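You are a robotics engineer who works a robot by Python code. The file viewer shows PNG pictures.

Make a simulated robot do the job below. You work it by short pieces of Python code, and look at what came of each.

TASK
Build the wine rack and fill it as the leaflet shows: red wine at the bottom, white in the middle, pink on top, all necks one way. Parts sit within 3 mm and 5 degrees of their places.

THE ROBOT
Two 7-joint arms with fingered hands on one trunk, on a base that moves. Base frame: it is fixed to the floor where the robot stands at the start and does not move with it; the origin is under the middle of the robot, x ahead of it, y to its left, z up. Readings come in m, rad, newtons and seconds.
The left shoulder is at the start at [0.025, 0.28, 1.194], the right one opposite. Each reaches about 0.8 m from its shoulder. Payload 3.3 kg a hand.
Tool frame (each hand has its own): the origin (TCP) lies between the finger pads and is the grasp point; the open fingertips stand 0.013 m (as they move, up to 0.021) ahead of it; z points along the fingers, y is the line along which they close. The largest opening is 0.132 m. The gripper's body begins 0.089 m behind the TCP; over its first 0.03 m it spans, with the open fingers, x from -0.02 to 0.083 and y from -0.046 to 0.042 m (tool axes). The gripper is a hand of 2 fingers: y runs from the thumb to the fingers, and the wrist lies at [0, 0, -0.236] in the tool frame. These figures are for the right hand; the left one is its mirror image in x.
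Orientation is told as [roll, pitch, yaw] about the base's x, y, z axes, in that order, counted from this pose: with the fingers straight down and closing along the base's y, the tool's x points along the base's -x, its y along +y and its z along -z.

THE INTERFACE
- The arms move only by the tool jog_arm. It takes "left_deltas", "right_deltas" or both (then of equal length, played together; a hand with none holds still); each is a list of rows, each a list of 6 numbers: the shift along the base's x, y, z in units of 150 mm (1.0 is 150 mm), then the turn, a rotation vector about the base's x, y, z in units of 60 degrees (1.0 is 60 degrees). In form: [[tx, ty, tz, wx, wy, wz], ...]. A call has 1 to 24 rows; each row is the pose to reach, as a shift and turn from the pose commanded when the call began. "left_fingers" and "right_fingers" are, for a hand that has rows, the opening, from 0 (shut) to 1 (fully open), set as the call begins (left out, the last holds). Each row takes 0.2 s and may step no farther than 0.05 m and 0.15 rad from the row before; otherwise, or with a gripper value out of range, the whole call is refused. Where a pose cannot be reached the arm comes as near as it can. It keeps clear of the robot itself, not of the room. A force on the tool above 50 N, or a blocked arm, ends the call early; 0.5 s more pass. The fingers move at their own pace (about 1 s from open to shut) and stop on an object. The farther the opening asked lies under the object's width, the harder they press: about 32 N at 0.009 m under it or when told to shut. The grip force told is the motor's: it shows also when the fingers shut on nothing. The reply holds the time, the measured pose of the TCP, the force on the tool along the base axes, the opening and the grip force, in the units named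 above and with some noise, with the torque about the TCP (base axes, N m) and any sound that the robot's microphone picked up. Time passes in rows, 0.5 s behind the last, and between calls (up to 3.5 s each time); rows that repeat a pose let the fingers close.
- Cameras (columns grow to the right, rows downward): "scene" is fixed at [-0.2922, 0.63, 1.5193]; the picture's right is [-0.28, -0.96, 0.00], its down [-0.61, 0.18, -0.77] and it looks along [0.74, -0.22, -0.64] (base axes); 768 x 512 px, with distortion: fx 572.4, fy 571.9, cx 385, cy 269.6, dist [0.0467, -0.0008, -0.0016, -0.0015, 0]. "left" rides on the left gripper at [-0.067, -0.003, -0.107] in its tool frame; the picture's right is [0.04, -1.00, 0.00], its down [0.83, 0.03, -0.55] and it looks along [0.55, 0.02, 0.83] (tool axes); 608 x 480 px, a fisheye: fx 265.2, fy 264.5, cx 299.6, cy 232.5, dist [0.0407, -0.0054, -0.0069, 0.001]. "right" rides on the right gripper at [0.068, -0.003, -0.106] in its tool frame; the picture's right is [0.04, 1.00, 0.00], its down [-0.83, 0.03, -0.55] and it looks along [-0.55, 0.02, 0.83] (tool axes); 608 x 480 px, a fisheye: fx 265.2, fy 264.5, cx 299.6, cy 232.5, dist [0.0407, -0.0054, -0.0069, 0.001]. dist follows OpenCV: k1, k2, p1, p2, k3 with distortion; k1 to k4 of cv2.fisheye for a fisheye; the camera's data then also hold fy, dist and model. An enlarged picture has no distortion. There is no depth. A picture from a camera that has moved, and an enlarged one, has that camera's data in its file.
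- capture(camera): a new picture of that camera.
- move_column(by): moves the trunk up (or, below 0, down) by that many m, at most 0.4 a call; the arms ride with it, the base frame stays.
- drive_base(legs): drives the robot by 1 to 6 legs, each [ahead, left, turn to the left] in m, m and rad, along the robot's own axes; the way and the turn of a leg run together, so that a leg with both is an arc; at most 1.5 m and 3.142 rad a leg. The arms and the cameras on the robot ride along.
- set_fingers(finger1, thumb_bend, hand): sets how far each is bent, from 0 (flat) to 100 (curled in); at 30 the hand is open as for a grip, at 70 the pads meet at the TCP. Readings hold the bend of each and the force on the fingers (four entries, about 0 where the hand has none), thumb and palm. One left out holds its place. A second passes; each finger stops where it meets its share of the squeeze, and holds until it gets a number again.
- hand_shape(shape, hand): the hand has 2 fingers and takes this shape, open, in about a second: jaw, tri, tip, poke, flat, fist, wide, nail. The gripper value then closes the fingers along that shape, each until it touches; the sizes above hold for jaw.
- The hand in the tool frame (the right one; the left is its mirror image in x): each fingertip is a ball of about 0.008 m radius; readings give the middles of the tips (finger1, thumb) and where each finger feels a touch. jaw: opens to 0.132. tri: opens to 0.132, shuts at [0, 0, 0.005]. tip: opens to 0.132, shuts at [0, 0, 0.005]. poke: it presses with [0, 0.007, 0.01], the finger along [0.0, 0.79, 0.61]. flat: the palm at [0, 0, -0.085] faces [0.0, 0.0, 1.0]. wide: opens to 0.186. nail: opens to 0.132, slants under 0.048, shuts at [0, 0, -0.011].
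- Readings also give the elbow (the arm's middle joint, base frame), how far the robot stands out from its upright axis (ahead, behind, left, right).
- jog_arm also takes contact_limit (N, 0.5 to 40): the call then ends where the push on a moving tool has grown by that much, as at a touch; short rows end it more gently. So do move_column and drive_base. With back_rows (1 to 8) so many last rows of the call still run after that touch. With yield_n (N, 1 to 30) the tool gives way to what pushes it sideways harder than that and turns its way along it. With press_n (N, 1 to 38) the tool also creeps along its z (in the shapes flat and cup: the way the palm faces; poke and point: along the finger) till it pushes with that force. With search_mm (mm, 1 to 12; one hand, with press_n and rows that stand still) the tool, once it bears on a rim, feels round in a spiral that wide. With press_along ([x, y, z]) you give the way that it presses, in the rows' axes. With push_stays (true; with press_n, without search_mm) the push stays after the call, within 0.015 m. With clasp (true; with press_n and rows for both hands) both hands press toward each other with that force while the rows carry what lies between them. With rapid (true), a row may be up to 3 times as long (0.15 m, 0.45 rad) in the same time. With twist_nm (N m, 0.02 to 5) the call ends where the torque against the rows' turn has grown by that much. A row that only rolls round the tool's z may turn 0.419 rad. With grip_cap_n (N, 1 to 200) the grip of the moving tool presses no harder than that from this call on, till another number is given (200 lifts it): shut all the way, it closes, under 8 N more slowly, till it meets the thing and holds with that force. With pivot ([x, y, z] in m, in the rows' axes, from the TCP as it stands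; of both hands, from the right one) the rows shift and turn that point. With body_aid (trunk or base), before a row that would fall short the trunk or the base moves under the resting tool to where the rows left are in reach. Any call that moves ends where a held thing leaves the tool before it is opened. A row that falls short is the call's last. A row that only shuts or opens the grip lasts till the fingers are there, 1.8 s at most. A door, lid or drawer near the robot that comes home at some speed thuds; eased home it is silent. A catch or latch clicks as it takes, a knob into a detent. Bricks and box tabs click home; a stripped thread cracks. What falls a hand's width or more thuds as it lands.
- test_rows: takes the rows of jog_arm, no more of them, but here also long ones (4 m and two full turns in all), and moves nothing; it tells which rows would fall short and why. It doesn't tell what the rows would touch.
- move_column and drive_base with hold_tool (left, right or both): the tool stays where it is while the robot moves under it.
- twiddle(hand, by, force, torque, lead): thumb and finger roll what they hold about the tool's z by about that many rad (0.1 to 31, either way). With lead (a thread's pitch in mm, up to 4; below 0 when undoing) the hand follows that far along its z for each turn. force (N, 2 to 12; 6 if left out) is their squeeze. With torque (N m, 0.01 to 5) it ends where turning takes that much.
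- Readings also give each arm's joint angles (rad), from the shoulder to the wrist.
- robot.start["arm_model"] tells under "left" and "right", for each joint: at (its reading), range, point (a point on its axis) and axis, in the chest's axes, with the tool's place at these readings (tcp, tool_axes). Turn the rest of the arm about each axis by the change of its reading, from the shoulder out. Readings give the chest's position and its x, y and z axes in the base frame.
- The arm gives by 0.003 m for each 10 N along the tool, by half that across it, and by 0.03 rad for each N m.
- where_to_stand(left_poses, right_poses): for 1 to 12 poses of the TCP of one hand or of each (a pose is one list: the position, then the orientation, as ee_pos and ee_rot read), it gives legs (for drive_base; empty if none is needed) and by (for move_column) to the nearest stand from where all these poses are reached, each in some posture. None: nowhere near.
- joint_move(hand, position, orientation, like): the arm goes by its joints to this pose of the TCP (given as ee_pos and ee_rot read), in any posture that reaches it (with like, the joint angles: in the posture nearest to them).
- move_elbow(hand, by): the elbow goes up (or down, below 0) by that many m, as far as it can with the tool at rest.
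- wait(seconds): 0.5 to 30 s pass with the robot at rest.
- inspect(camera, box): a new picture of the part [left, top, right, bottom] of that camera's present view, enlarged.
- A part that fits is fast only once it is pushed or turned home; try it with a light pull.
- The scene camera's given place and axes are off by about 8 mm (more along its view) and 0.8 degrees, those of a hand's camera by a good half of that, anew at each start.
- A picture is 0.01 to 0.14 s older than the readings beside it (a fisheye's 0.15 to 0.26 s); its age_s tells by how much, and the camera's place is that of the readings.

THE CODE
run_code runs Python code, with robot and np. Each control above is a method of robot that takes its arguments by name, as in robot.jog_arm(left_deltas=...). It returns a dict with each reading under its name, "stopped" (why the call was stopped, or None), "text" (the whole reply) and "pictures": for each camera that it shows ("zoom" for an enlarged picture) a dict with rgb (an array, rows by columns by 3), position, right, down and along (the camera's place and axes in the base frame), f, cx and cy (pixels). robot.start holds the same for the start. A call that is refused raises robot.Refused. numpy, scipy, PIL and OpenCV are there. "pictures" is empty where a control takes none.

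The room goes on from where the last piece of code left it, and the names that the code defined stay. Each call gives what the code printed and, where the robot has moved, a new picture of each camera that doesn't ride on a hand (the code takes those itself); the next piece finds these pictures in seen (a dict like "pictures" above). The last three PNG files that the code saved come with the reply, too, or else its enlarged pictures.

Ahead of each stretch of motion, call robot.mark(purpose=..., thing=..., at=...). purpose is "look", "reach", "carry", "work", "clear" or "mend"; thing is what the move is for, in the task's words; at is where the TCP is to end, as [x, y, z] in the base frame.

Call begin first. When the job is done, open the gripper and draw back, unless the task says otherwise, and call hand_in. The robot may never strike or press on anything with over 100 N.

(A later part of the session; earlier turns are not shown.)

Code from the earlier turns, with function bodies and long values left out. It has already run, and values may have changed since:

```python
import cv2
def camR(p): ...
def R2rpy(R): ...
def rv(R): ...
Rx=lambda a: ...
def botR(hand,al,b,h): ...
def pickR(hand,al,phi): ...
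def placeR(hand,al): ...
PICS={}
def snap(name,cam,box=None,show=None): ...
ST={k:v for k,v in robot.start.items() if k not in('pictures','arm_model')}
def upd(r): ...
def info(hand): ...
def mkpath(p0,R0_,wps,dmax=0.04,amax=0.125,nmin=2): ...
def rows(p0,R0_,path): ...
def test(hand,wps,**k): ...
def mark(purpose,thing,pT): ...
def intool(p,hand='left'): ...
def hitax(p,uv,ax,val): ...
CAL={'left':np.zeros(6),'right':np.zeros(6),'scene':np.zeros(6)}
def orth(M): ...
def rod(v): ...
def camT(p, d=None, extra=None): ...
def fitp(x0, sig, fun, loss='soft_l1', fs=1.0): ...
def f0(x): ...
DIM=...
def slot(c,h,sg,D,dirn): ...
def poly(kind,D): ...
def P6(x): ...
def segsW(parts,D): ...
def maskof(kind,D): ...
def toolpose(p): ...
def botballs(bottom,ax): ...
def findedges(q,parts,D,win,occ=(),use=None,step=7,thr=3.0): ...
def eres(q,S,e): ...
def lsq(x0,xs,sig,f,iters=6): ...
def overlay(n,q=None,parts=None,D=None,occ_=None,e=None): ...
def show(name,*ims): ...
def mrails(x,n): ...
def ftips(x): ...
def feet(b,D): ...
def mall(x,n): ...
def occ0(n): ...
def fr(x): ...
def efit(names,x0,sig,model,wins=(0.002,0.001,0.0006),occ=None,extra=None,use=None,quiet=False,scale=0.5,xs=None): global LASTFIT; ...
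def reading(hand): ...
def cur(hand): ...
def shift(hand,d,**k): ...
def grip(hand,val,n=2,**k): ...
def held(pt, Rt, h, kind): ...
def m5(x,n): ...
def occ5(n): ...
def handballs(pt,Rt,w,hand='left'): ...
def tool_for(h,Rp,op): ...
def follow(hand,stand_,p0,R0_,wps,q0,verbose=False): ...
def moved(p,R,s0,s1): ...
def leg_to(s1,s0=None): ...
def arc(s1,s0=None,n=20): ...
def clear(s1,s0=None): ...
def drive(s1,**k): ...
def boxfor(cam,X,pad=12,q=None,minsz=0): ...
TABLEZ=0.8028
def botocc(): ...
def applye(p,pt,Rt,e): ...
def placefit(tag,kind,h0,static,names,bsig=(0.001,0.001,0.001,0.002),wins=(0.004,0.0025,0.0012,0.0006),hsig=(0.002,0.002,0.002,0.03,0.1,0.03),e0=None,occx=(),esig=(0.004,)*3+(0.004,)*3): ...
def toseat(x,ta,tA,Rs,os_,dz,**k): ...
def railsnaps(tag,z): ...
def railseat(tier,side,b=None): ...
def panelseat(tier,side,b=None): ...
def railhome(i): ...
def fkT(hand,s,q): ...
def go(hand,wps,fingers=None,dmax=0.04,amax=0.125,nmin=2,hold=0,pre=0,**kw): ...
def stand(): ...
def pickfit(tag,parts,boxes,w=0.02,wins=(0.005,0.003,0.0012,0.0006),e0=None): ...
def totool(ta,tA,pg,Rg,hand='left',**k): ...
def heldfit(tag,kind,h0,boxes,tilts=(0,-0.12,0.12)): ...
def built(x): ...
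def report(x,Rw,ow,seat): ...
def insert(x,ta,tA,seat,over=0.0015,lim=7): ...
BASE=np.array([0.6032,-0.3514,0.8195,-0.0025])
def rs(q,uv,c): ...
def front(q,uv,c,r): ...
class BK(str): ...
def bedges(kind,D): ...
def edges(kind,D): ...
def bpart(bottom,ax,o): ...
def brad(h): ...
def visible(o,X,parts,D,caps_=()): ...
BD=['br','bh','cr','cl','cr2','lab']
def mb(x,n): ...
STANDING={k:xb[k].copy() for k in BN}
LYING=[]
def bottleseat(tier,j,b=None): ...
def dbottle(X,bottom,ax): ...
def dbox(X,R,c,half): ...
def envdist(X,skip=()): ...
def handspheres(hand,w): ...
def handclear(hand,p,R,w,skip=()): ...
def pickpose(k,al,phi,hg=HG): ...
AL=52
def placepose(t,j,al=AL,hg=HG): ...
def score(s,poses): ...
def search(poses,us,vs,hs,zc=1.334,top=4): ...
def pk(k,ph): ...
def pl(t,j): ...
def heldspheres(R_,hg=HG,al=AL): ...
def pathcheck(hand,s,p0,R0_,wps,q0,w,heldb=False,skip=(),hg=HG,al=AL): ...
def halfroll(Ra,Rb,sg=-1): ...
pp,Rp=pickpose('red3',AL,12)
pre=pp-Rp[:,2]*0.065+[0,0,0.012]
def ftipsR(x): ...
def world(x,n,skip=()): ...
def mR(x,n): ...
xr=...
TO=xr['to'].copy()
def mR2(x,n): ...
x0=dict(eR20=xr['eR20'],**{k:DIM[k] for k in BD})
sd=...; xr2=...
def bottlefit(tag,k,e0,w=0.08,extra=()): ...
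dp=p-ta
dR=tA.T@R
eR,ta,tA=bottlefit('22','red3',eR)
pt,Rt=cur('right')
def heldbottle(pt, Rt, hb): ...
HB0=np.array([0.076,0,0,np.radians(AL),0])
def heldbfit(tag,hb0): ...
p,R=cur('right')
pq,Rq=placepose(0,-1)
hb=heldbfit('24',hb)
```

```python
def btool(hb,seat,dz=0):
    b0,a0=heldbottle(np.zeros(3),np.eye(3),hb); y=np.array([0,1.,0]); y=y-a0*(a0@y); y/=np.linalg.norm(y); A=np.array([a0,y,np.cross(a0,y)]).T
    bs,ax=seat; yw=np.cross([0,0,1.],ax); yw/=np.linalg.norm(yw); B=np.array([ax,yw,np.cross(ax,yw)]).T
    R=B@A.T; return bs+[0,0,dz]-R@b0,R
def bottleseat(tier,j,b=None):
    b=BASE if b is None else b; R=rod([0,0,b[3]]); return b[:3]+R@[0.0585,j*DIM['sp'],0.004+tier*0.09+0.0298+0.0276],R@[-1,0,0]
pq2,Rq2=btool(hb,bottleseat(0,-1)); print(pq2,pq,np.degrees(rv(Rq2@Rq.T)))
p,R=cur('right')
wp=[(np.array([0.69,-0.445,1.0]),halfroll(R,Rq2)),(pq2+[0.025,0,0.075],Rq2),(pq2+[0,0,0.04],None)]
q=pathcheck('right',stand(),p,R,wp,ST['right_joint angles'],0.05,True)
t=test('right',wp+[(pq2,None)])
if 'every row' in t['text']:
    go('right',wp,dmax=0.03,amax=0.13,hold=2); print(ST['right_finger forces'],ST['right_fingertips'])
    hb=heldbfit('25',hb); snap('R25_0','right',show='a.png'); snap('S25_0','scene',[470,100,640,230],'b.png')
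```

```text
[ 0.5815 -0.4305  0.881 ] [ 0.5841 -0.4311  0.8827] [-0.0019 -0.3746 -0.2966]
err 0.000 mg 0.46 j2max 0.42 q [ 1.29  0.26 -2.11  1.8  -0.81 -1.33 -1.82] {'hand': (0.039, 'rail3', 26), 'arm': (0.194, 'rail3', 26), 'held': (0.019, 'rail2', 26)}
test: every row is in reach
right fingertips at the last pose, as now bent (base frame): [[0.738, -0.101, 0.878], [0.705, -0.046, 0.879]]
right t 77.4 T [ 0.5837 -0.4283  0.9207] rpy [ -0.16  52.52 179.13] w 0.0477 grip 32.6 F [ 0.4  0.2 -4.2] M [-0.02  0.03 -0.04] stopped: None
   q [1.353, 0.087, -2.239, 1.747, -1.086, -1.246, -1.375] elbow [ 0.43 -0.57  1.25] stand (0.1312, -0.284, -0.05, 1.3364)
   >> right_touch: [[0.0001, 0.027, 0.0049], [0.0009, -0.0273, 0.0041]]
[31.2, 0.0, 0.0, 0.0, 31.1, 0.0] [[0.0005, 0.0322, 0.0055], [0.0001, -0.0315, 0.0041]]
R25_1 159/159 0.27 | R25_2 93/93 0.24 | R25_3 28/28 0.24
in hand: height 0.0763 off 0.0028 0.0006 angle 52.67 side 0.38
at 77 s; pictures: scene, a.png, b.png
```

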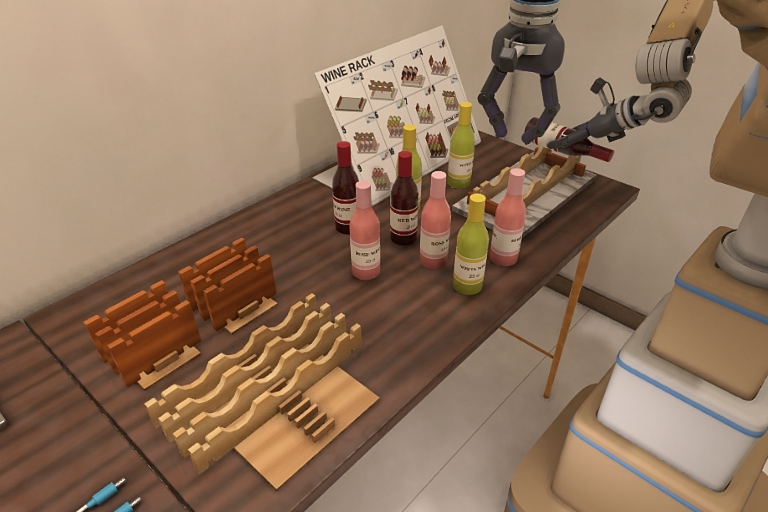

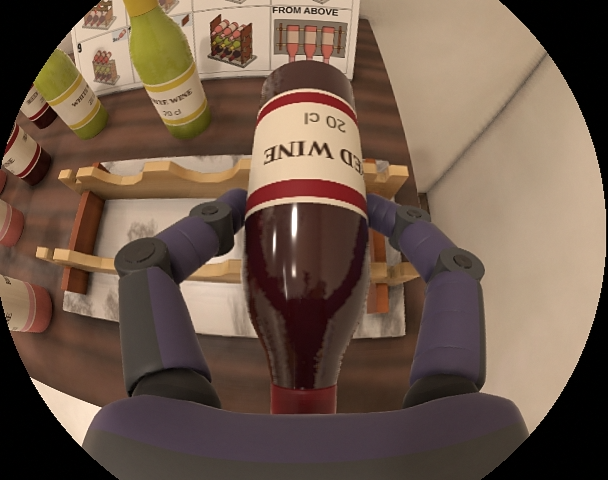

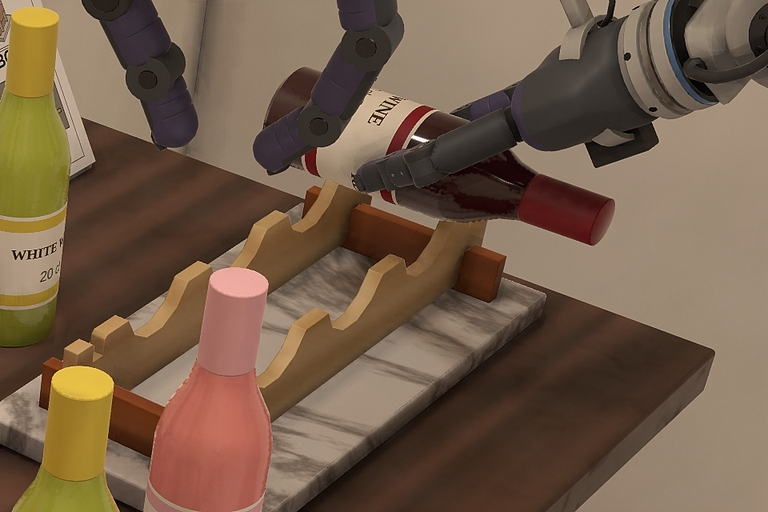

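```python
snap('R25_leaf','right',[262,0,362,70],'b.png')
def layfit(tag,hb,seat,e0,boxes=([90,140,250,300],[345,140,445,320],[30,150,130,290]),wins=(0.005,0.003,0.0015,0.0007)):
    names=[]
    for i,b in enumerate(boxes): n='R%s_r%d'%(tag,i+1); snap(n,'right',b); names.append(n)
    key='eR'+tag; pl=PICS[names[0]]; pt,Rt=toolpose(pl)
    def model(x,n):
        a,A=applye(pl,pt,Rt,x[key]); return world(x,n)+[bpart(*heldbottle(a,A,hb),camT(pl,None,x[key])['position'])],DIM
    nb=len(built(dict(b=BASE)))
    x,sd=efit(names,{key:e0},{key:[0.005]*6},model,wins=wins,occ=lambda n:handballs(*applye(pl,pt,Rt,e0),0.05),use=range(nb))
    ta,tA=applye(pl,pt,Rt,x[key]); b,a=heldbottle(ta,tA,hb); c=b+a*0.06; cs=seat[0]+seat[1]*0.06
    print('e',x[key],'offset mm',((cs-c)*1000).round(1),'axis deg',np.degrees(np.cross(a,seat[1])).round(2)); return x[key],ta,tA
eR,ta,tA=layfit('25',hb,bottleseat(0,-1),np.array([0,0,0,-0.002,0.005,0.001]))
show('a.png',overlay('R25_r1'),overlay('R25_r2'))
```

```text
R25_r1 255/272 0.49 | R25_r2 109/112 1.01 | R25_r3 308/325 0.54
e [-0.0052 -0.0041  0.0007 -0.0028  0.0041  0.0016] offset mm [  0.2  -5.5 -41.7] axis deg [0.   0.09 0.18]
at 77 s; pictures: b.png, a.png
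```

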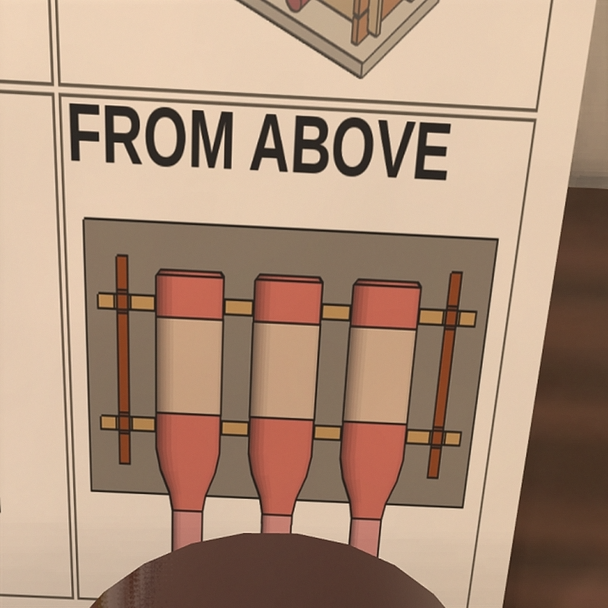

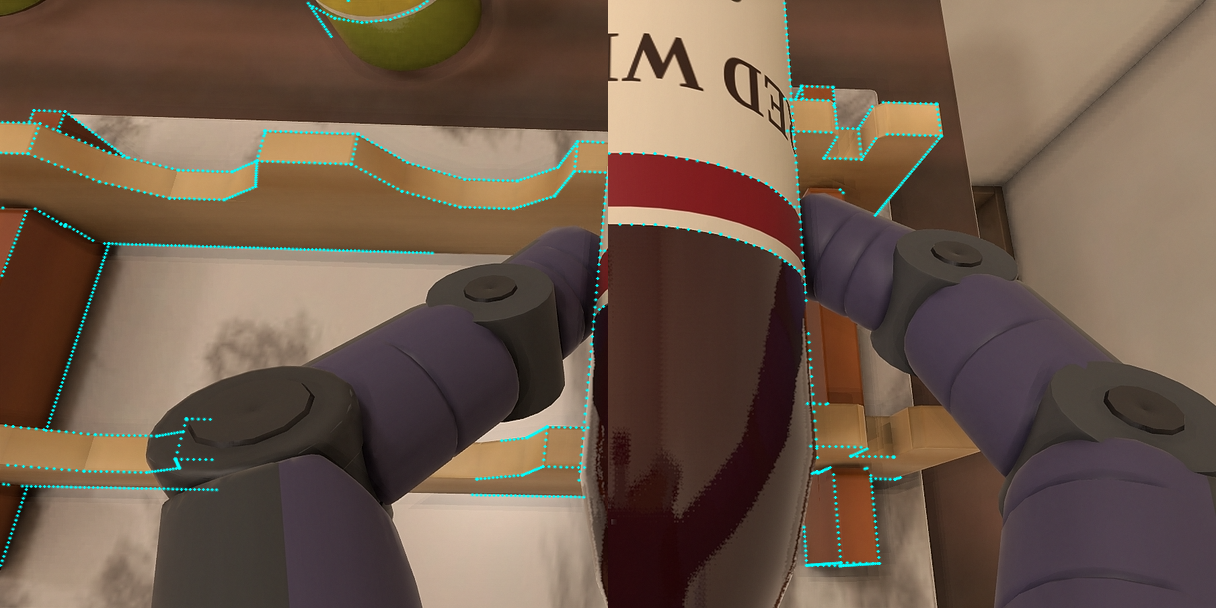

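```python
Hm=cv2.getPerspectiveTransform(np.float32([(123,302),(124,423),(453,318),(438,438)]),np.float32([(0.0379,0.1346),(-0.0379,0.1346),(0.0379,-0.1346),(-0.0379,-0.1346)]))
pts=cv2.perspectiveTransform(np.float32([[(288,275),(287,323),(282,420),(277,514),(190,270),(387,280)]]),Hm)[0]; print(pts)
ub=np.mean([pts[0,0],pts[3,0]+0.154,pts[4,0],pts[5,0]]); print('bottom at',ub)
UB=float(np.clip(ub,0.056,0.061))
def bottleseat(tier,j,b=None):
    b=BASE if b is None else b; R=rod([0,0,b[3]]); return b[:3]+R@[UB,j*DIM['sp'],0.004+tier*0.09+0.0298+0.0276],R@[-1,0,0]
def lay(hb,ta,tA,seat,over=0.002,lim=6):
    pg,Rg=btool(hb,seat); p,R=cur('right'); pe=p+pg-ta; Re=Rg@tA.T@R
    r=go('right',[(pe+[0,0,0.023],Re),(pe+[0,0,0.015],Re),(pe-[0,0,over],Re)],dmax=0.005,contact_limit=lim)
    print('left above seat mm: %.1f'%((cur('right')[0][2]-pe[2])*1000),ST['right_finger forces']); return r
lay(hb,ta,tA,bottleseat(0,-1))
hb=heldbfit('26',hb); eR,ta,tA=layfit('26',hb,bottleseat(0,-1),eR,wins=(0.003,0.0015,0.0007))
snap('R26_0','right',show='a.png'); snap('S26_0','scene',[510,115,630,215],'b.png')
```

```text
[[ 0.0585  0.0018]
 [ 0.0301  0.0003]
 [-0.031  -0.0002]
 [-0.0951 -0.0006]
 [ 0.0586  0.0806]
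 [ 0.0584 -0.0779]]
bottom at 0.058607288
right t 80.4 T [ 0.5832 -0.4324  0.8799] rpy [ -0.27  52.24 179.35] w 0.0477 grip 32.2 F [-0.2 -1.9 -0.9] M [-0.01 -0.   -0.01] stopped: stopped in row 10 (right hand): the force on the tool changed by as much as was asked; the commanded pose now lies on the row's line, as far along as the tool got
   q [1.325, 0.063, -2.4, 1.651, -0.735, -1.223, -1.576] elbow [ 0.43 -0.57  1.24] stand (0.1312, -0.284, -0.05, 1.3331)
   >> right_touch: [[0.0001, 0.0283, 0.0054], [0.0016, -0.0266, 0.0039]]
left above seat mm: 0.8 [31.6, 0.0, 0.0, 0.0, 30.4, 0.1]
R26_1 155/157 0.27 | R26_2 95/95 0.23 | R26_3 29/29 0.24
in hand: height 0.0762 off 0.0030 0.0007 angle 52.08 side 0.33
R26_r1 179/184 0.35 | R26_r2 109/109 0.54 | R26_r3 321/327 0.57
e [-0.0031 -0.0029 -0.0007 -0.002   0.0027  0.0002] offset mm [ 0.2 -0.2  0.3] axis deg [0.   0.32 0.  ]
at 80 s; pictures: scene, a.png, b.png
```

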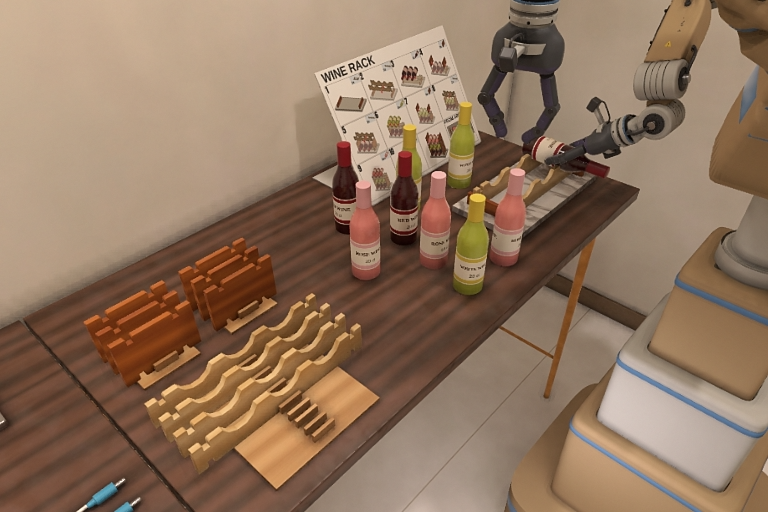

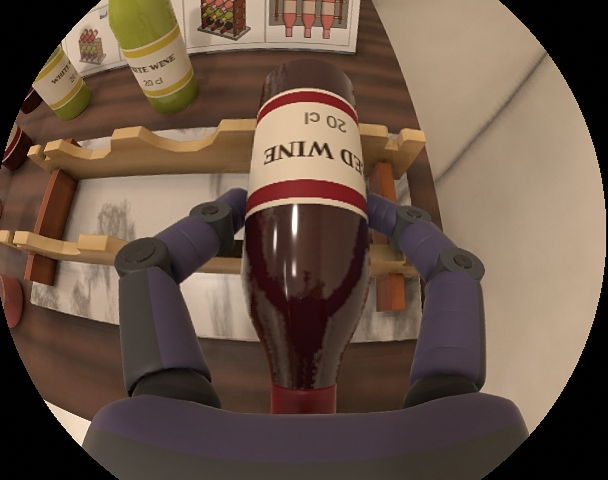

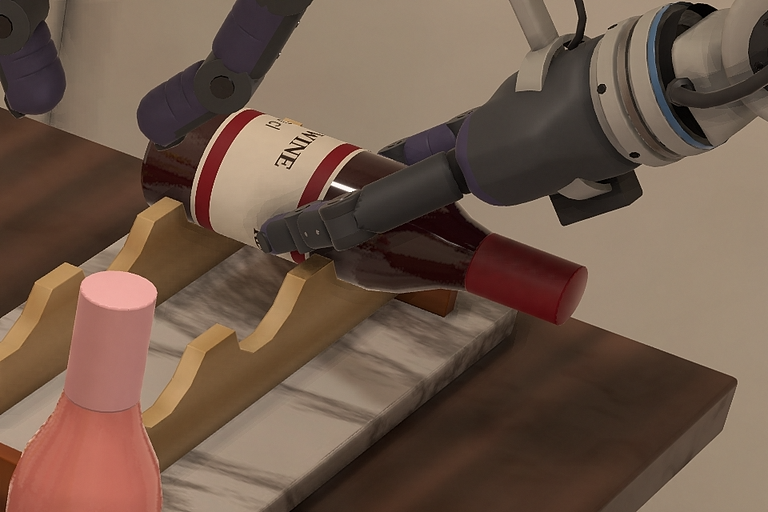

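```python
LYING.append((0,-1))
_hs0=globals().get('_hs0',handspheres)
def handspheres(hand,w):
    C,r,nm=_hs0(hand,w); sx=1 if hand=='right' else -1
    return np.vstack([C,[[-sx*0.034,0,-0.138]]]),np.r_[r,0.019],nm+['backbox']
for ph in (74,77,80,83,86): print(ph,[handclear('right',pickpose('red2',AL,ph)[0]+[0,0,dz],pickpose('red2',AL,ph)[1],0.07,skip=('red2',)) for dz in (0,0.04)])
pp,Rp=pickpose('red2',AL,82)
p,R=cur('right'); s0=stand()
for S2 in [(0.2,-0.16,25,1.334),(0.22,-0.12,15,1.334),(0.22,-0.06,5,1.334)]:
    print(S2,clear(S2))
    pa,Ra=moved(pp+[-0.01,-0.04,0.17],Rp,S2,s0); print(pa)
    wp=[(p+[0,0,0.045],None),((p+pa)/2+[0,0,0.07],halfroll(R,Ra,+1)),(pa,Ra)]
    q=pathcheck('right',s0,p,R,wp,ST['right_joint angles'],0.065,skip=('lying0-1',))
    q=pathcheck('right',S2,pp+[-0.01,-0.04,0.17],Rp,[(pp+[0,-0.01,0.08],None),(pp,None),(pp+[0,0,0.22],None)],q,0.07,skip=('red2',))
```

```text
74 [(0.009599513981807414, 'pink2', 'finger'), (0.014499244161753806, 'pink2', 'finger')]
77 [(0.011771686422602585, 'pink2', 'finger'), (0.014946093008169507, 'pink2', 'finger')]
80 [(0.012872894591217106, 'pink2', 'finger'), (0.014988605435466915, 'pink2', 'finger')]
83 [(0.013783451562653867, 'pink2', 'finger'), (0.015195885506023004, 'pink2', 'finger')]
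86 [(0.01128361770544277, 'white1', 'palm'), (0.014507105122882488, 'white1', 'palm')]
(0.2, -0.16, 25, 1.334) leg clearance 0.074, column to table edge 0.085
[ 0.6082 -0.421   1.0503]
err 0.000 mg 0.25 j2max 0.74 q [ 1.39  0.74 -1.43  1.78 -0.93 -0.14 -0.06] {'hand': (0.008, 'lying0-1', 0), 'arm': (0.107, 'lying0-1', 0), 'held': (9,)}
err 0.000 mg 0.42 j2max 0.72 q [ 1.51  0.6  -1.38  1.65 -1.05 -0.08  0.  ] {'hand': (0.013, 'pink2', 7), 'arm': (0.055, 'white1', 7), 'held': (9,)}
(0.22, -0.12, 15, 1.334) leg clearance 0.076, column to table edge 0.075
[ 0.5951 -0.3695  1.0503]
err 0.000 mg 0.27 j2max 0.67 q [ 1.41  0.61 -1.46  1.7  -0.94 -0.07 -0.15] {'hand': (0.008, 'lying0-1', 0), 'arm': (0.107, 'lying0-1', 0), 'held': (9,)}
err 0.000 mg 0.43 j2max 0.59 q [ 1.53  0.47 -1.41  1.58 -1.04 -0.01 -0.08] {'hand': (0.013, 'pink2', 7), 'arm': (0.055, 'white1', 7), 'held': (9,)}
(0.22, -0.06, 5, 1.334) leg clearance 0.081, column to table edge 0.088
[ 0.5976 -0.3474  1.0503]
err 0.000 mg 0.28 j2max 0.68 q [ 1.44  0.51 -1.48  1.53 -0.96  0.09 -0.34] {'hand': (0.008, 'lying0-1', 0), 'arm': (0.108, 'lying0-1', 0), 'held': (9,)}
err 0.000 mg 0.44 j2max 0.49 q [ 1.56  0.38 -1.46  1.43 -1.03  0.14 -0.26] {'hand': (0.013, 'pink2', 7), 'arm': (0.055, 'white1', 7), 'held': (9,)}
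at 80 s; pictures: none, as the robot has not moved
```

```python
def okrows(hand,wp,**k):
    p0,R0_=cur(hand); path=mkpath(p0,R0_,wp,**k)
    if len(path)>24: path=[path[int(i)] for i in np.round(np.linspace(0,len(path)-1,24))]
    t=robot.test_rows(**{hand+'_deltas':rows(p0,R0_,path)})['text']
    if 'every row' not in t: raise Exception('not in reach: '+t)
S2=(0.22,-0.09,10,1.334)
pa,Ra=moved(pp+[-0.01,-0.04,0.17],Rp,S2,s0)
wp=[(p+[0,0,0.045],None),((p+pa)/2+[0,0,0.07],halfroll(R,Ra,+1)),(pa,Ra)]
okrows('right',wp)
mark('clear','red wine bottle',pa)
go('right',wp,fingers=0.066/0.132,pre=1,dmax=0.03,amax=0.135)
snap('S27_0','scene',[510,115,630,215],'a.png')
mark('reach','red wine bottle',pp)
drive(S2); info('right')
snap('R28_0','right',show='b.png')
```

```text
right t 85.8 T [ 0.5955 -0.3599  1.0487] rpy [ -0.36 -37.77  71.92] w 0.0657 grip 0.0 F [-0.1  0.3 -0.3] M [ 0.   -0.01  0.01] stopped: None
   q [1.417, 0.562, -1.473, 1.641, -0.942, -0.002, -0.225] elbow [ 0.41 -0.7   1.29] stand (0.1312, -0.284, -0.05, 1.3318)
leg clearance 0.079, column to table edge 0.081
drove to (0.221, -0.0969, 10.09, 1.3315) t 88.0 None
right t 88.0 T [ 0.6902 -0.0847  1.0502] rpy [ -0.18 -37.92  82.03] w 0.0657 grip 0.1 F [-0.   0.6  0.1] M [ 0.03  0.02 -0.02] stopped: None
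   q [1.417, 0.565, -1.471, 1.642, -0.942, 0.002, -0.227] elbow [ 0.57 -0.45  1.3 ] stand (0.221, -0.0969, 10.09, 1.3315)
at 88 s; pictures: scene, a.png, b.png
```

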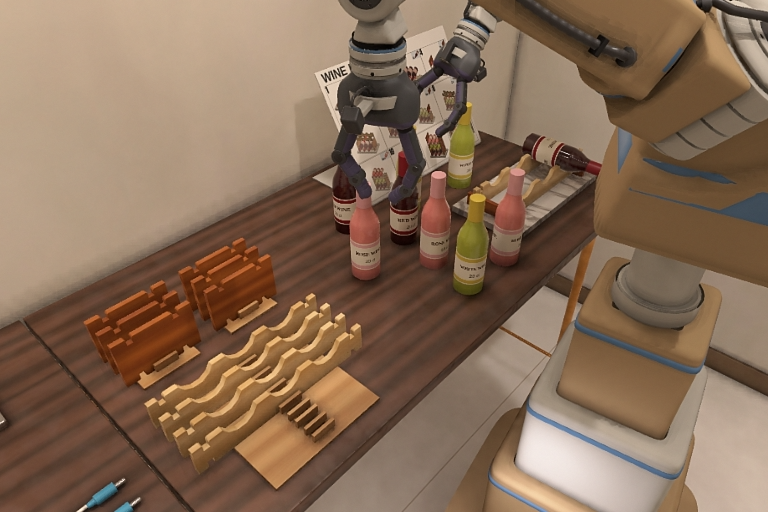

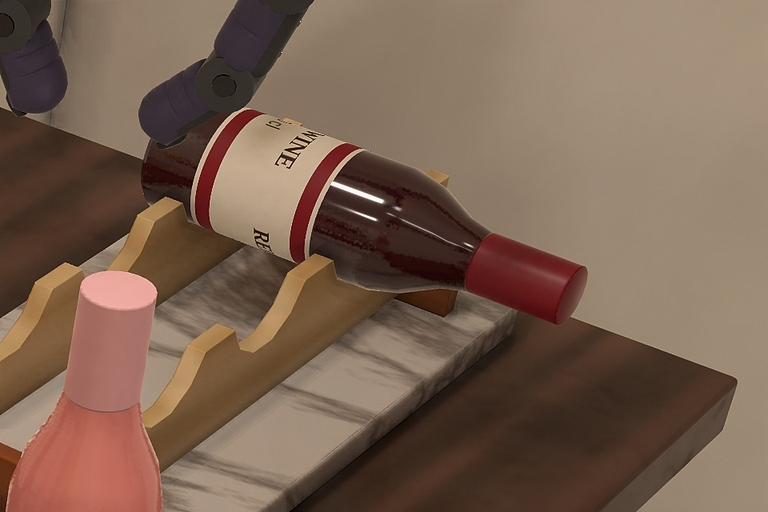

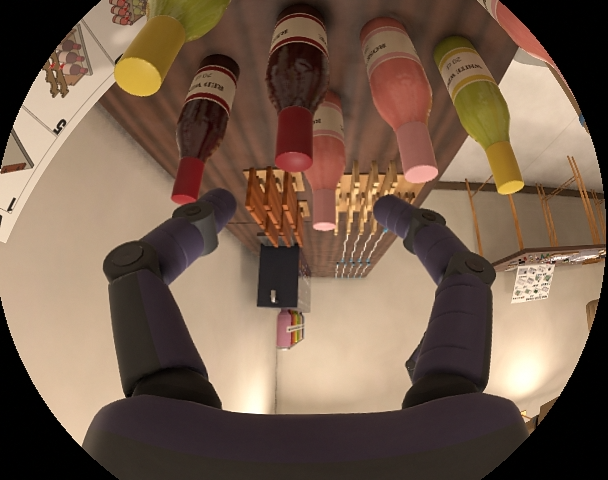

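```python
eR,ta,tA=bottlefit('28','red2',np.array([0,0,0,-0.002,0.004,0.001]),w=0.066,extra=[[355,15,445,190],[165,50,245,205]])
show('a.png',overlay('R28_1'),overlay('R28_3'))
p,R=cur('right'); dp=p-ta; dR=tA.T@R
wp=[(pp+[0,-0.012,0.11]+dp,Rp@dR),(pp+[0,-0.002,0.05]+dp,None)]
okrows('right',wp+[(pp+dp,None)])
go('right',wp,fingers=0.07/0.132,dmax=0.025)
eR,ta,tA=bottlefit('29','red2',eR,w=0.07,extra=[[400,40,520,230]]); print('off mm',((pp-ta)*1000).round(1))
snap('R29_0','right',show='b.png')
```

```text
R28_1 362/363 0.44 | R28_2 192/192 0.52 | R28_3 536/537 0.29 | R28_4 275/275 0.43
e [-0.0019  0.0017  0.0028 -0.0013  0.006   0.001 ] bottle moved [ 0.0001 -0.0001]
right t 90.5 T [ 0.7031 -0.0498  0.9301] rpy [ -0.19 -37.85  82.06] w 0.0689 grip 0.0 F [-0.2 -0.5 -0.6] M [-0.01  0.01 -0.05] stopped: None
   q [1.204, 0.367, -1.58, 1.265, -0.717, -0.002, -0.48] elbow [ 0.56 -0.4   1.23] stand (0.2209, -0.097, 10.09, 1.3315)
R29_1 303/304 0.30 | R29_2 101/101 0.55 | R29_3 308/309 0.26
e [-0.0009  0.0008  0.002  -0.0023  0.0057  0.0025] bottle moved [ 0.0001 -0.0001]
off mm [  0.6   2.4 -51.2]
at 91 s; pictures: scene, a.png, b.png
```

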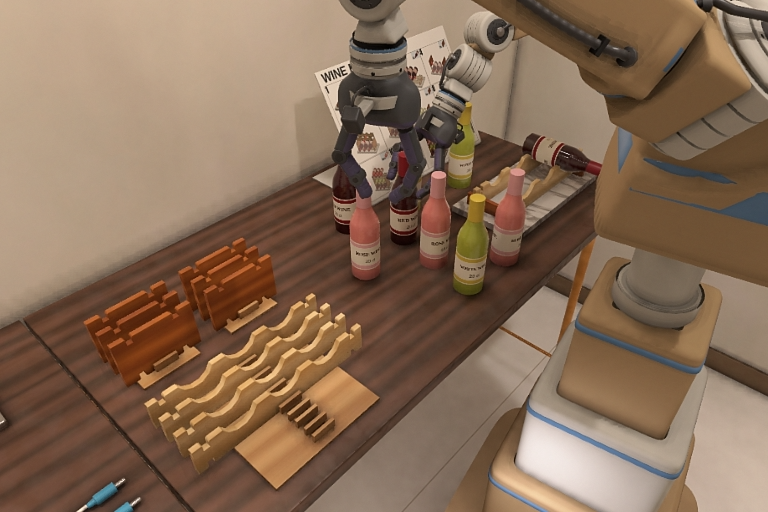

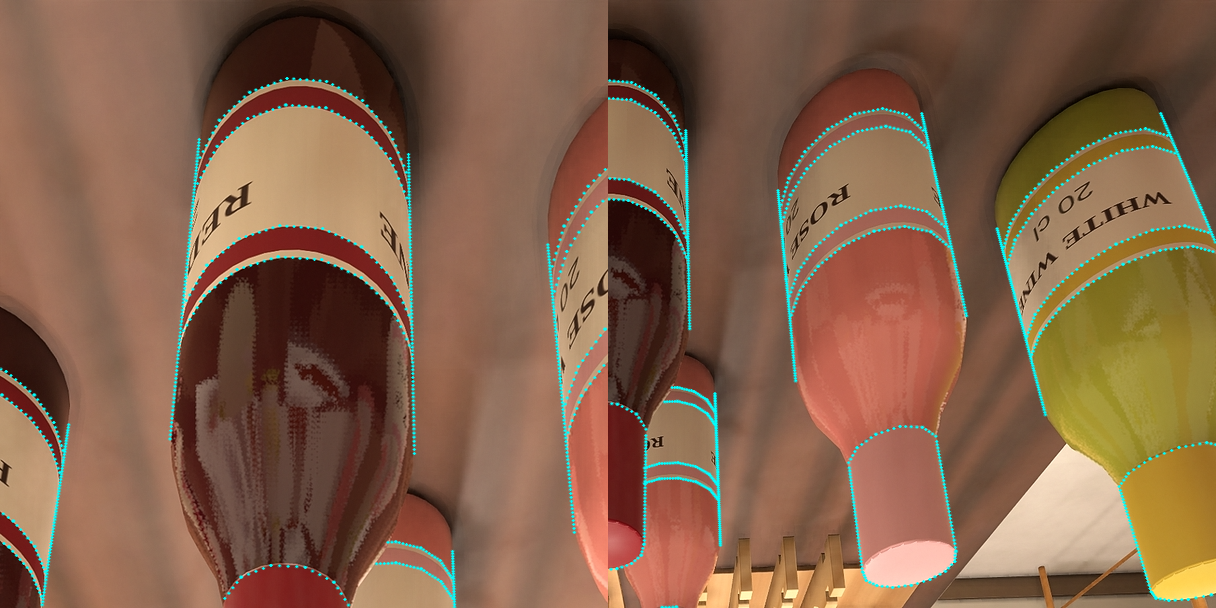

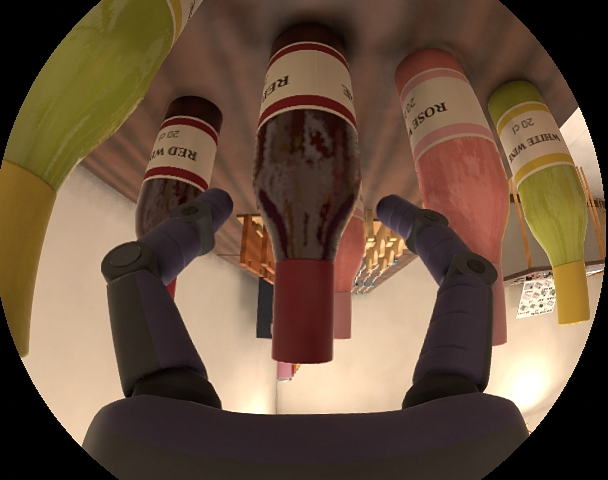

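```python
def takebottle(k,pp,Rp,ta,tA,eR,tag):
    totool(ta,tA,pp,Rp,hand='right',dmax=0.016)
    eR,ta,tA=bottlefit(tag,k,eR,w=0.07); print('off mm (tool axes)',((pp-ta)@Rp*1000).round(1),ST['right_finger forces'])
    if np.abs(pp-ta).max()>0.003 or max(ST['right_finger forces'])>1: raise Exception('check the grasp pose')
    grip('right',0)
    if not 0.044<ST['right_width']<0.053: raise Exception('odd width')
    del STANDING[k]; return eR
eR=takebottle('red2',pp,Rp,ta,tA,eR,'30')
pq,Rq=placepose(0,0); mark('carry','red wine bottle',pq)
p,R=cur('right')
wp=[(p+[0,0,0.1],None),(p+[0,0,0.2],None),(p+[0,-0.03,0.225],None)]
okrows('right',wp); go('right',wp,dmax=0.03)
hb=heldbfit('31',HB0)
S3=(0.135,-0.205,0,1.334); p,R=moved(*cur('right'),stand(),S3); print(p)
pq2,Rq2=btool(hb,bottleseat(0,0))
wp=[(np.array([0.635,-0.30,1.06]),halfroll(R,Rq2)),(pq2+[0.015,0,0.085],Rq2),(pq2+[0,0,0.045],None)]
q=pathcheck('right',S3,p,R,wp,ST['right_joint angles'],0.05,True)
```

```text
right t 92.1 T [ 0.7038 -0.0471  0.8782] rpy [ -0.02 -38.4   82.02] w 0.0689 grip 0.1 F [-0.1  0.6  0.5] M [ 0.03  0.01 -0.03] stopped: None
   q [1.11, 0.295, -1.621, 1.08, -0.613, 0.061, -0.59] elbow [ 0.55 -0.38  1.2 ] stand (0.2209, -0.097, 10.09, 1.3315)
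R30_1 241/247 0.25 | R30_2 20/20 0.23
e [-0.0075  0.0001  0.0023 -0.0024  0.0034  0.0039] bottle moved [ 0.0003 -0.0003]
off mm (tool axes) [-1.7  0.1  1.2] [0.0, 0.1, 0.0, 0.1, 0.0, 0.0]
right t 93.5 T [ 0.7039 -0.047   0.8779] rpy [  0.   -38.44  82.01] w 0.0489 grip 31.1 F [ 0.1  0.2 -0.4] M [ 0.01  0.01 -0.01] stopped: None
   q [1.11, 0.295, -1.621, 1.079, -0.611, 0.063, -0.59] elbow [ 0.55 -0.38  1.2 ] stand (0.2209, -0.097, 10.09, 1.3308)
   >> right_touch: [[0.0004, 0.0283, 0.0049], [-0.0006, -0.0271, 0.0034]]
   fingers [28.7, 0.0, 0.1, 0.0, 29.3, 0.0] [[0.0002, 0.0319, 0.0053], [-0.0001, -0.0318, 0.0039]]
right t 95.9 T [ 0.7033 -0.0786  1.103 ] rpy [ -0.1  -38.3   81.87] w 0.0488 grip 32.0 F [ 0.2 -0.  -3.5] M [-0.07  0.   -0.01] stopped: None
   q [1.513, 0.534, -1.395, 1.595, -1.056, 0.075, -0.183] elbow [ 0.57 -0.44  1.32] stand (0.2209, -0.097, 10.09, 1.3306)
   >> right_touch: [[0.0001, 0.0276, 0.0052], [0.0001, -0.0274, 0.0037]]
R31_1 134/134 0.23 | R31_2 87/87 0.18 | R31_3 29/29 0.32
in hand: height 0.0752 off -0.0007 0.0011 angle 50.55 side 0.20
[ 0.6132 -0.2714  1.1064]
err 0.000 mg 0.17 j2max 0.56 q [ 1.31  0.23 -2.06  1.81 -1.06 -1.28 -1.6 ] {'hand': (0.03, 'lying0-1', 21), 'arm': (0.153, 'lying0-1', 21), 'held': (0.025, 'rail2', 21)}
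at 96 s; pictures: scene, 411_zoom.png, 412_zoom.png, 413_zoom.png
```

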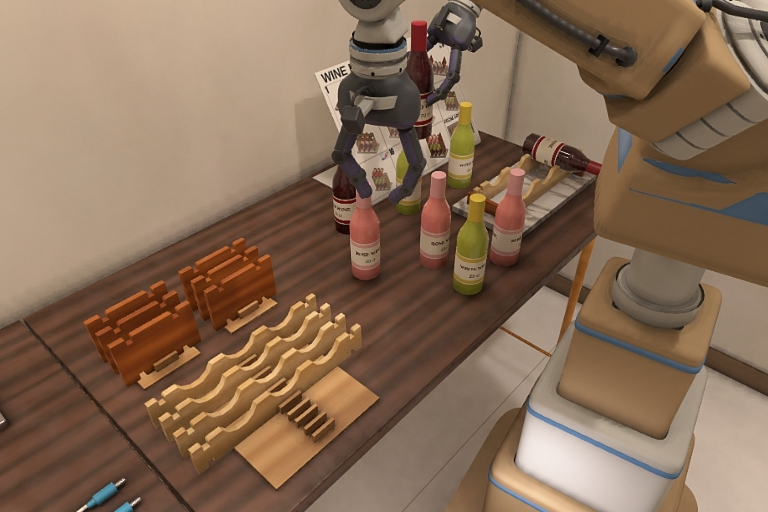

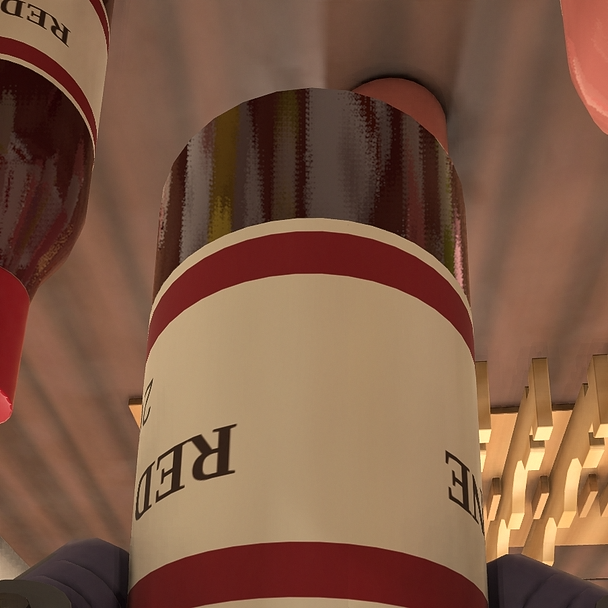

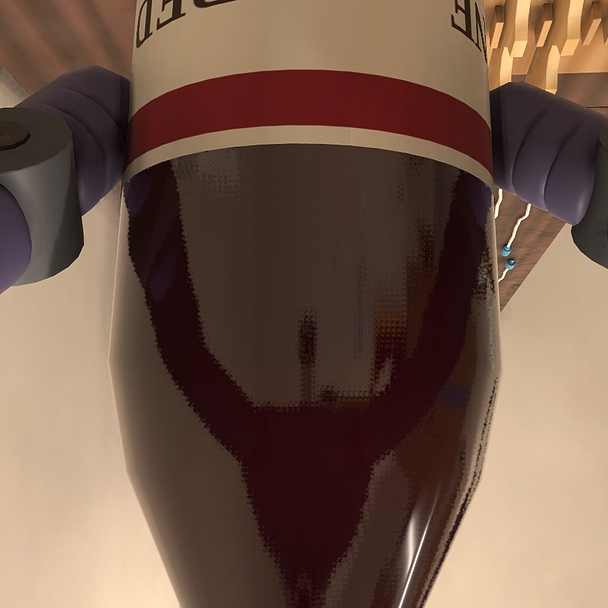

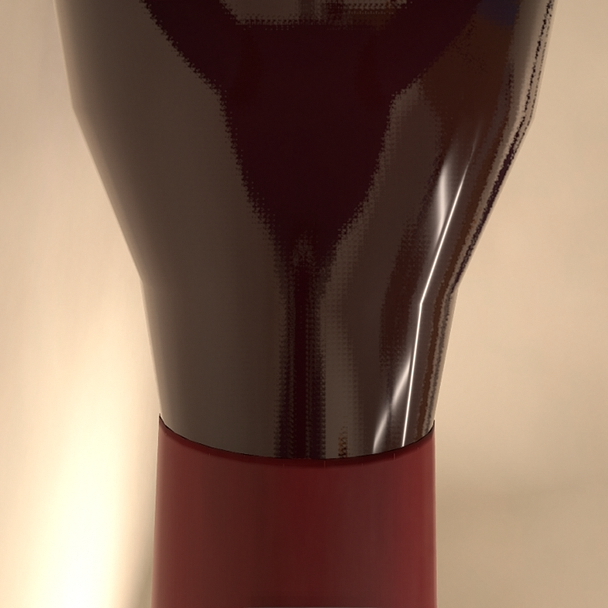

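```python
drive(S3); p,R=cur('right')
okrows('right',wp+[(pq2,None)])
go('right',wp,dmax=0.03,amax=0.13)
hb=heldbfit('32',hb); eR,ta,tA=layfit('32',hb,bottleseat(0,0),np.array([0,0,0,-0.002,0.004,0.001]),boxes=([100,140,250,300],[350,130,520,320]))
show('a.png',overlay('R32_r1'),overlay('R32_r2'))
```

```text
leg clearance 0.122, column to table edge 0.080
drove to (0.1301, -0.2024, 0.24, 1.3299) t 97.4 None
right t 102.5 T [ 0.5811 -0.3496  0.9281] rpy [  0.1   50.05 179.92] w 0.0485 grip 31.9 F [ 0.3 -0.4 -4.1] M [-0.03  0.03  0.02] stopped: None
   q [1.381, 0.14, -2.182, 1.827, -1.168, -1.208, -1.356] elbow [ 0.44 -0.5   1.26] stand (0.1304, -0.202, 0.35, 1.3315)
   >> right_touch: [[-0.0006, 0.0279, 0.0053], [0.0004, -0.0257, 0.0038]]
R32_1 133/134 0.25 | R32_2 87/87 0.22 | R32_3 29/29 0.21
in hand: height 0.0753 off -0.0012 0.0013 angle 50.58 side 0.33
R32_r1 219/241 0.45 | R32_r2 99/123 0.72
e [-0.0008 -0.0022  0.0005 -0.0022  0.0025  0.0025] offset mm [  3.9  -2.9 -45.6] axis deg [-0.   -0.4  -0.35]
at 103 s; pictures: scene, a.png
```

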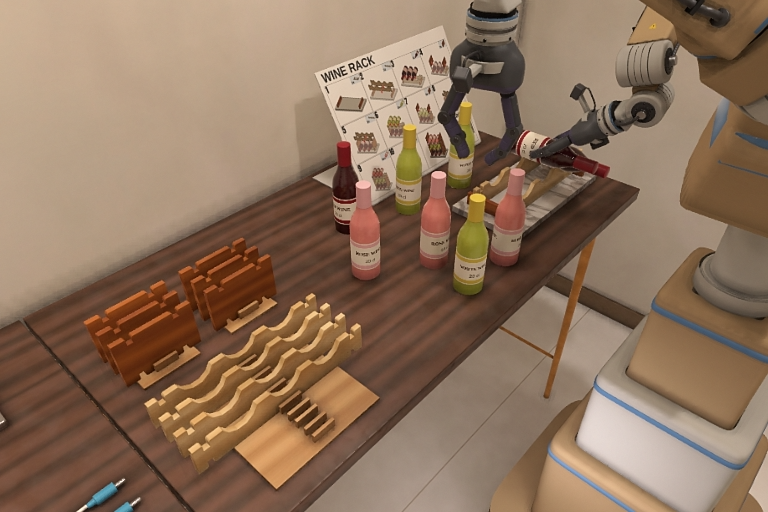

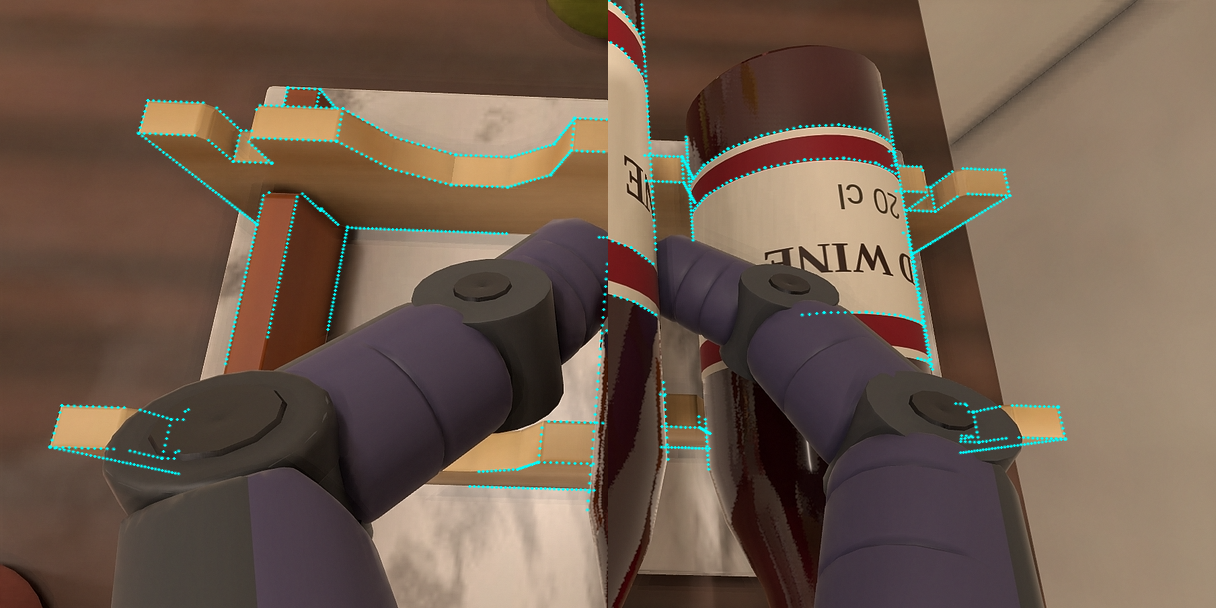

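```python
def toolcam(p):
    pt,Rt=toolpose(p); q=camT(p); q=dict(q); q['position']=Rt.T@(q['position']-pt); q['right'],q['down'],q['along']=(Rt.T@camR(q)).T; return q
q1,q2=toolcam(PICS['R32_r1']),toolcam(PICS['R32_r2'])
print('pip-',hitax(q1,(222,415),0,0.0115),'dip-',hitax(q1,(482,285),0,0.010),'pip+',hitax(q2,(338,410),0,0.0115),'dip+',hitax(q2,(181,284),0,0.010))
print('pip outer',hitax(q2,(413,440),0,0.0105),hitax(q1,(104,445),0,0.0105),'dip outer',hitax(q2,(230,295),0,0.009))
q=toolcam(PICS['R29_0']); print('open .069 pip',hitax(q,(129,254),0,0.0115),hitax(q,(474,266),0,0.0115))
pg,Rg=btool(hb,bottleseat(0,0))
for nm_,c,r_ in [('pip',[0,-0.053,-0.04],0.011),('pip',[0,0.053,-0.04],0.011),('dip',[0,-0.042,-0.016],0.0095)]:
    X=np.array([np.array(c)+[dx,r_*np.cos(a),r_*np.sin(a)] for dx in(-0.01,0,0.01) for a in np.linspace(0,6.28,24)])
    print(nm_,dbottle(X@Rg.T+pg,*bottleseat(0,-1)).min(),dbottle((np.array([c])@Rg.T+pg),*bottleseat(0,-1))-r_)
show('a.png',PICS['R29_0']['rgb'][150:350:2,::2])
```

```text
pip- [ 0.0115 -0.0535 -0.0473] dip- [ 0.01   -0.0378 -0.0179] pip+ [ 0.0115  0.0518 -0.048 ] dip+ [ 0.01    0.0459 -0.0147]
pip outer [ 0.0105  0.0588 -0.0519] [ 0.0105 -0.0624 -0.0508] dip outer [ 0.009   0.0539 -0.0161]
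open .069 pip [ 0.0115 -0.0567 -0.0494] [ 0.0115  0.054  -0.0502]
pip 0.09800636997084533 [0.0993]
pip 0.00023892157854008 [0.0027]
dip 0.08686781101740708 [0.0875]
at 103 s; pictures: a.png
```

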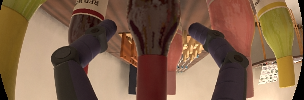

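```python
lay(hb,ta,tA,bottleseat(0,0))
hb=heldbfit('33',hb); eR,ta,tA=layfit('33',hb,bottleseat(0,0),eR,wins=(0.003,0.0015,0.0007),boxes=([60,120,250,300],[350,110,540,320]))
snap('R33_0','right',show='a.png')
```

```text
right t 105.1 T [ 0.5838 -0.3532  0.8836] rpy [  0.21  50.62 179.57] w 0.0484 grip 31.8 F [-0.9  1.4 -2.1] M [-0.08  0.01 -0.03] stopped: None
   q [1.344, 0.089, -2.361, 1.696, -0.817, -1.206, -1.534] elbow [ 0.43 -0.49  1.24] stand (0.1304, -0.202, 0.35, 1.3305)
   >> right_touch: [[0.0006, 0.0278, 0.0044], [-0.0004, -0.0264, 0.0034]]
left above seat mm: 1.2 [32.3, 0.0, 0.0, 0.0, 31.4, 0.0]
R33_1 132/132 0.26 | R33_2 87/87 0.17 | R33_3 29/29 0.17
in hand: height 0.0753 off -0.0013 0.0013 angle 50.61 side 0.33
R33_r1 308/326 0.37 | R33_r2 97/101 0.44
e [-0.0035 -0.0057 -0.0013 -0.0025  0.0033  0.0014] offset mm [ 1.1  0.4 -0.3] axis deg [0.   0.33 0.2 ]
at 105 s; pictures: scene, a.png
```

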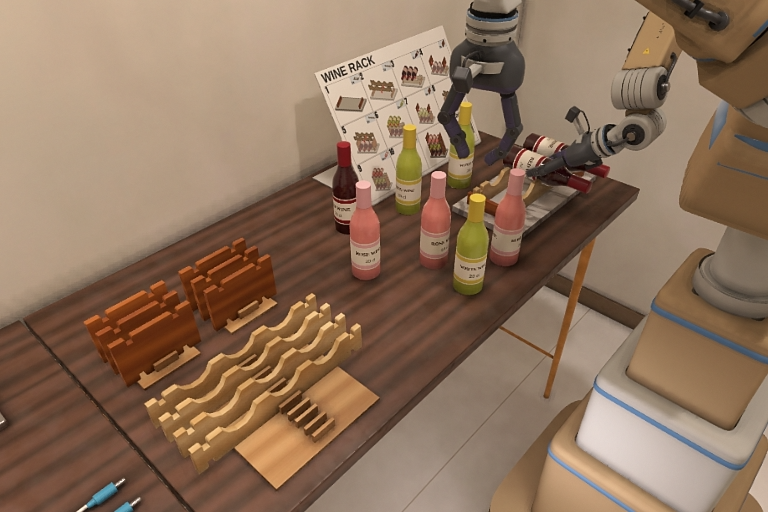

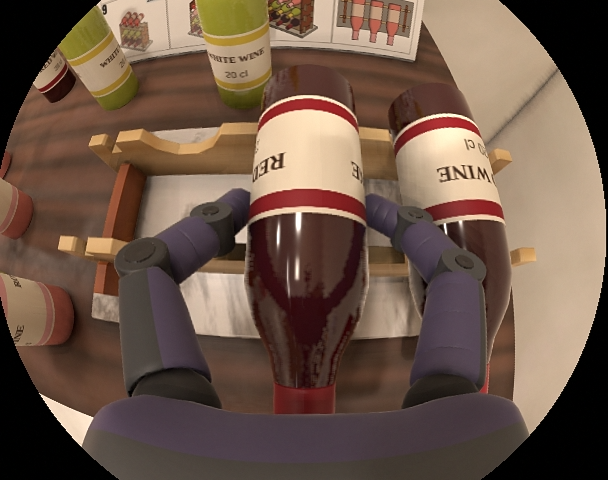

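```python
def leave_to(k,al,ph,S,back=0.04,up=0.17,thing='red wine bottle',zmid=0.07):
    pp,Rp=pickpose(k,al,ph); p,R=cur('right'); s0=stand(); hdir=np.array([np.cos(np.radians(ph)),np.sin(np.radians(ph)),0])
    pa,Ra=moved(pp-hdir*back+[0,0,up],Rp,S,s0)
    wp=[(p+[0,0,0.045],None),((p+pa)/2+[0,0,zmid],halfroll(R,Ra,+1)),(pa,Ra)]
    q=pathcheck('right',s0,p+[0,0,0.03],R,wp,ST['right_joint angles'],0.06)
    q=pathcheck('right',S,pp-hdir*back+[0,0,up],Rp,[(pp+[0,0,0.08],None),(pp,None),(pp+[0,0,0.22],None)],q,0.072,skip=(k,))
    print(clear(S),pa); return pp,Rp,wp
LYING.append((0,0))
for S2 in [(0.24,0.08,0,1.331),(0.2,0.05,12,1.331),(0.22,0.02,15,1.331)]:
    pp,Rp,wp=leave_to('red1',AL,28,S2)
show('a.png',PICS['R29_0']['rgb'][:8,:8])
```

```text
err 0.001 mg 0.00 j2max 0.41 q [ 1.52  0.41 -1.59  1.62 -0.97 -0.48  0.57] {'hand': (0.024, 'lying0+0', 0), 'arm': (0.138, 'lying0+0', 0), 'held': (9,)}
err 0.000 mg 0.32 j2max 0.39 q [ 1.52  0.29 -1.36  1.38 -1.15 -0.45  0.44] {'hand': (0.044, 'pink2', 7), 'arm': (0.039, 'pink2', 7), 'held': (9,)}
leg clearance 0.127, column to table edge 0.076 [ 0.6659 -0.2882  1.0507]
err 0.016 mg 0.00 j2max 0.39 q [ 0.51 -0.17 -0.02  1.76 -0.15 -1.6  -1.65] {'hand': (0.024, 'lying0+0', 0), 'arm': (0.138, 'lying0+0', 0), 'held': (9,)}
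err 0.000 mg 0.19 j2max 0.06 q [ 0.78 -0.21  0.17  1.53 -0.79 -1.65 -1.15] {'hand': (0.044, 'pink2', 7), 'arm': (0.007, 'pink3', 7), 'held': (9,)}
leg clearance 0.127, column to table edge 0.098 [ 0.6815 -0.3764  1.0507]
err 0.001 mg 0.00 j2max 0.39 q [ 0.45 -0.1  -0.17  1.86 -0.01 -1.63 -1.6 ] {'hand': (0.024, 'lying0+0', 0), 'arm': (0.138, 'lying0+0', 0), 'held': (9,)}
err 0.000 mg 0.20 j2max 0.05 q [ 0.68 -0.21  0.04  1.68 -0.53 -1.7  -1.26] {'hand': (0.044, 'pink2', 7), 'arm': (0.001, 'pink3', 6), 'held': (9,)}
leg clearance 0.127, column to table edge 0.075 [ 0.6599 -0.3709  1.0507]
at 105 s; pictures: a.png
```

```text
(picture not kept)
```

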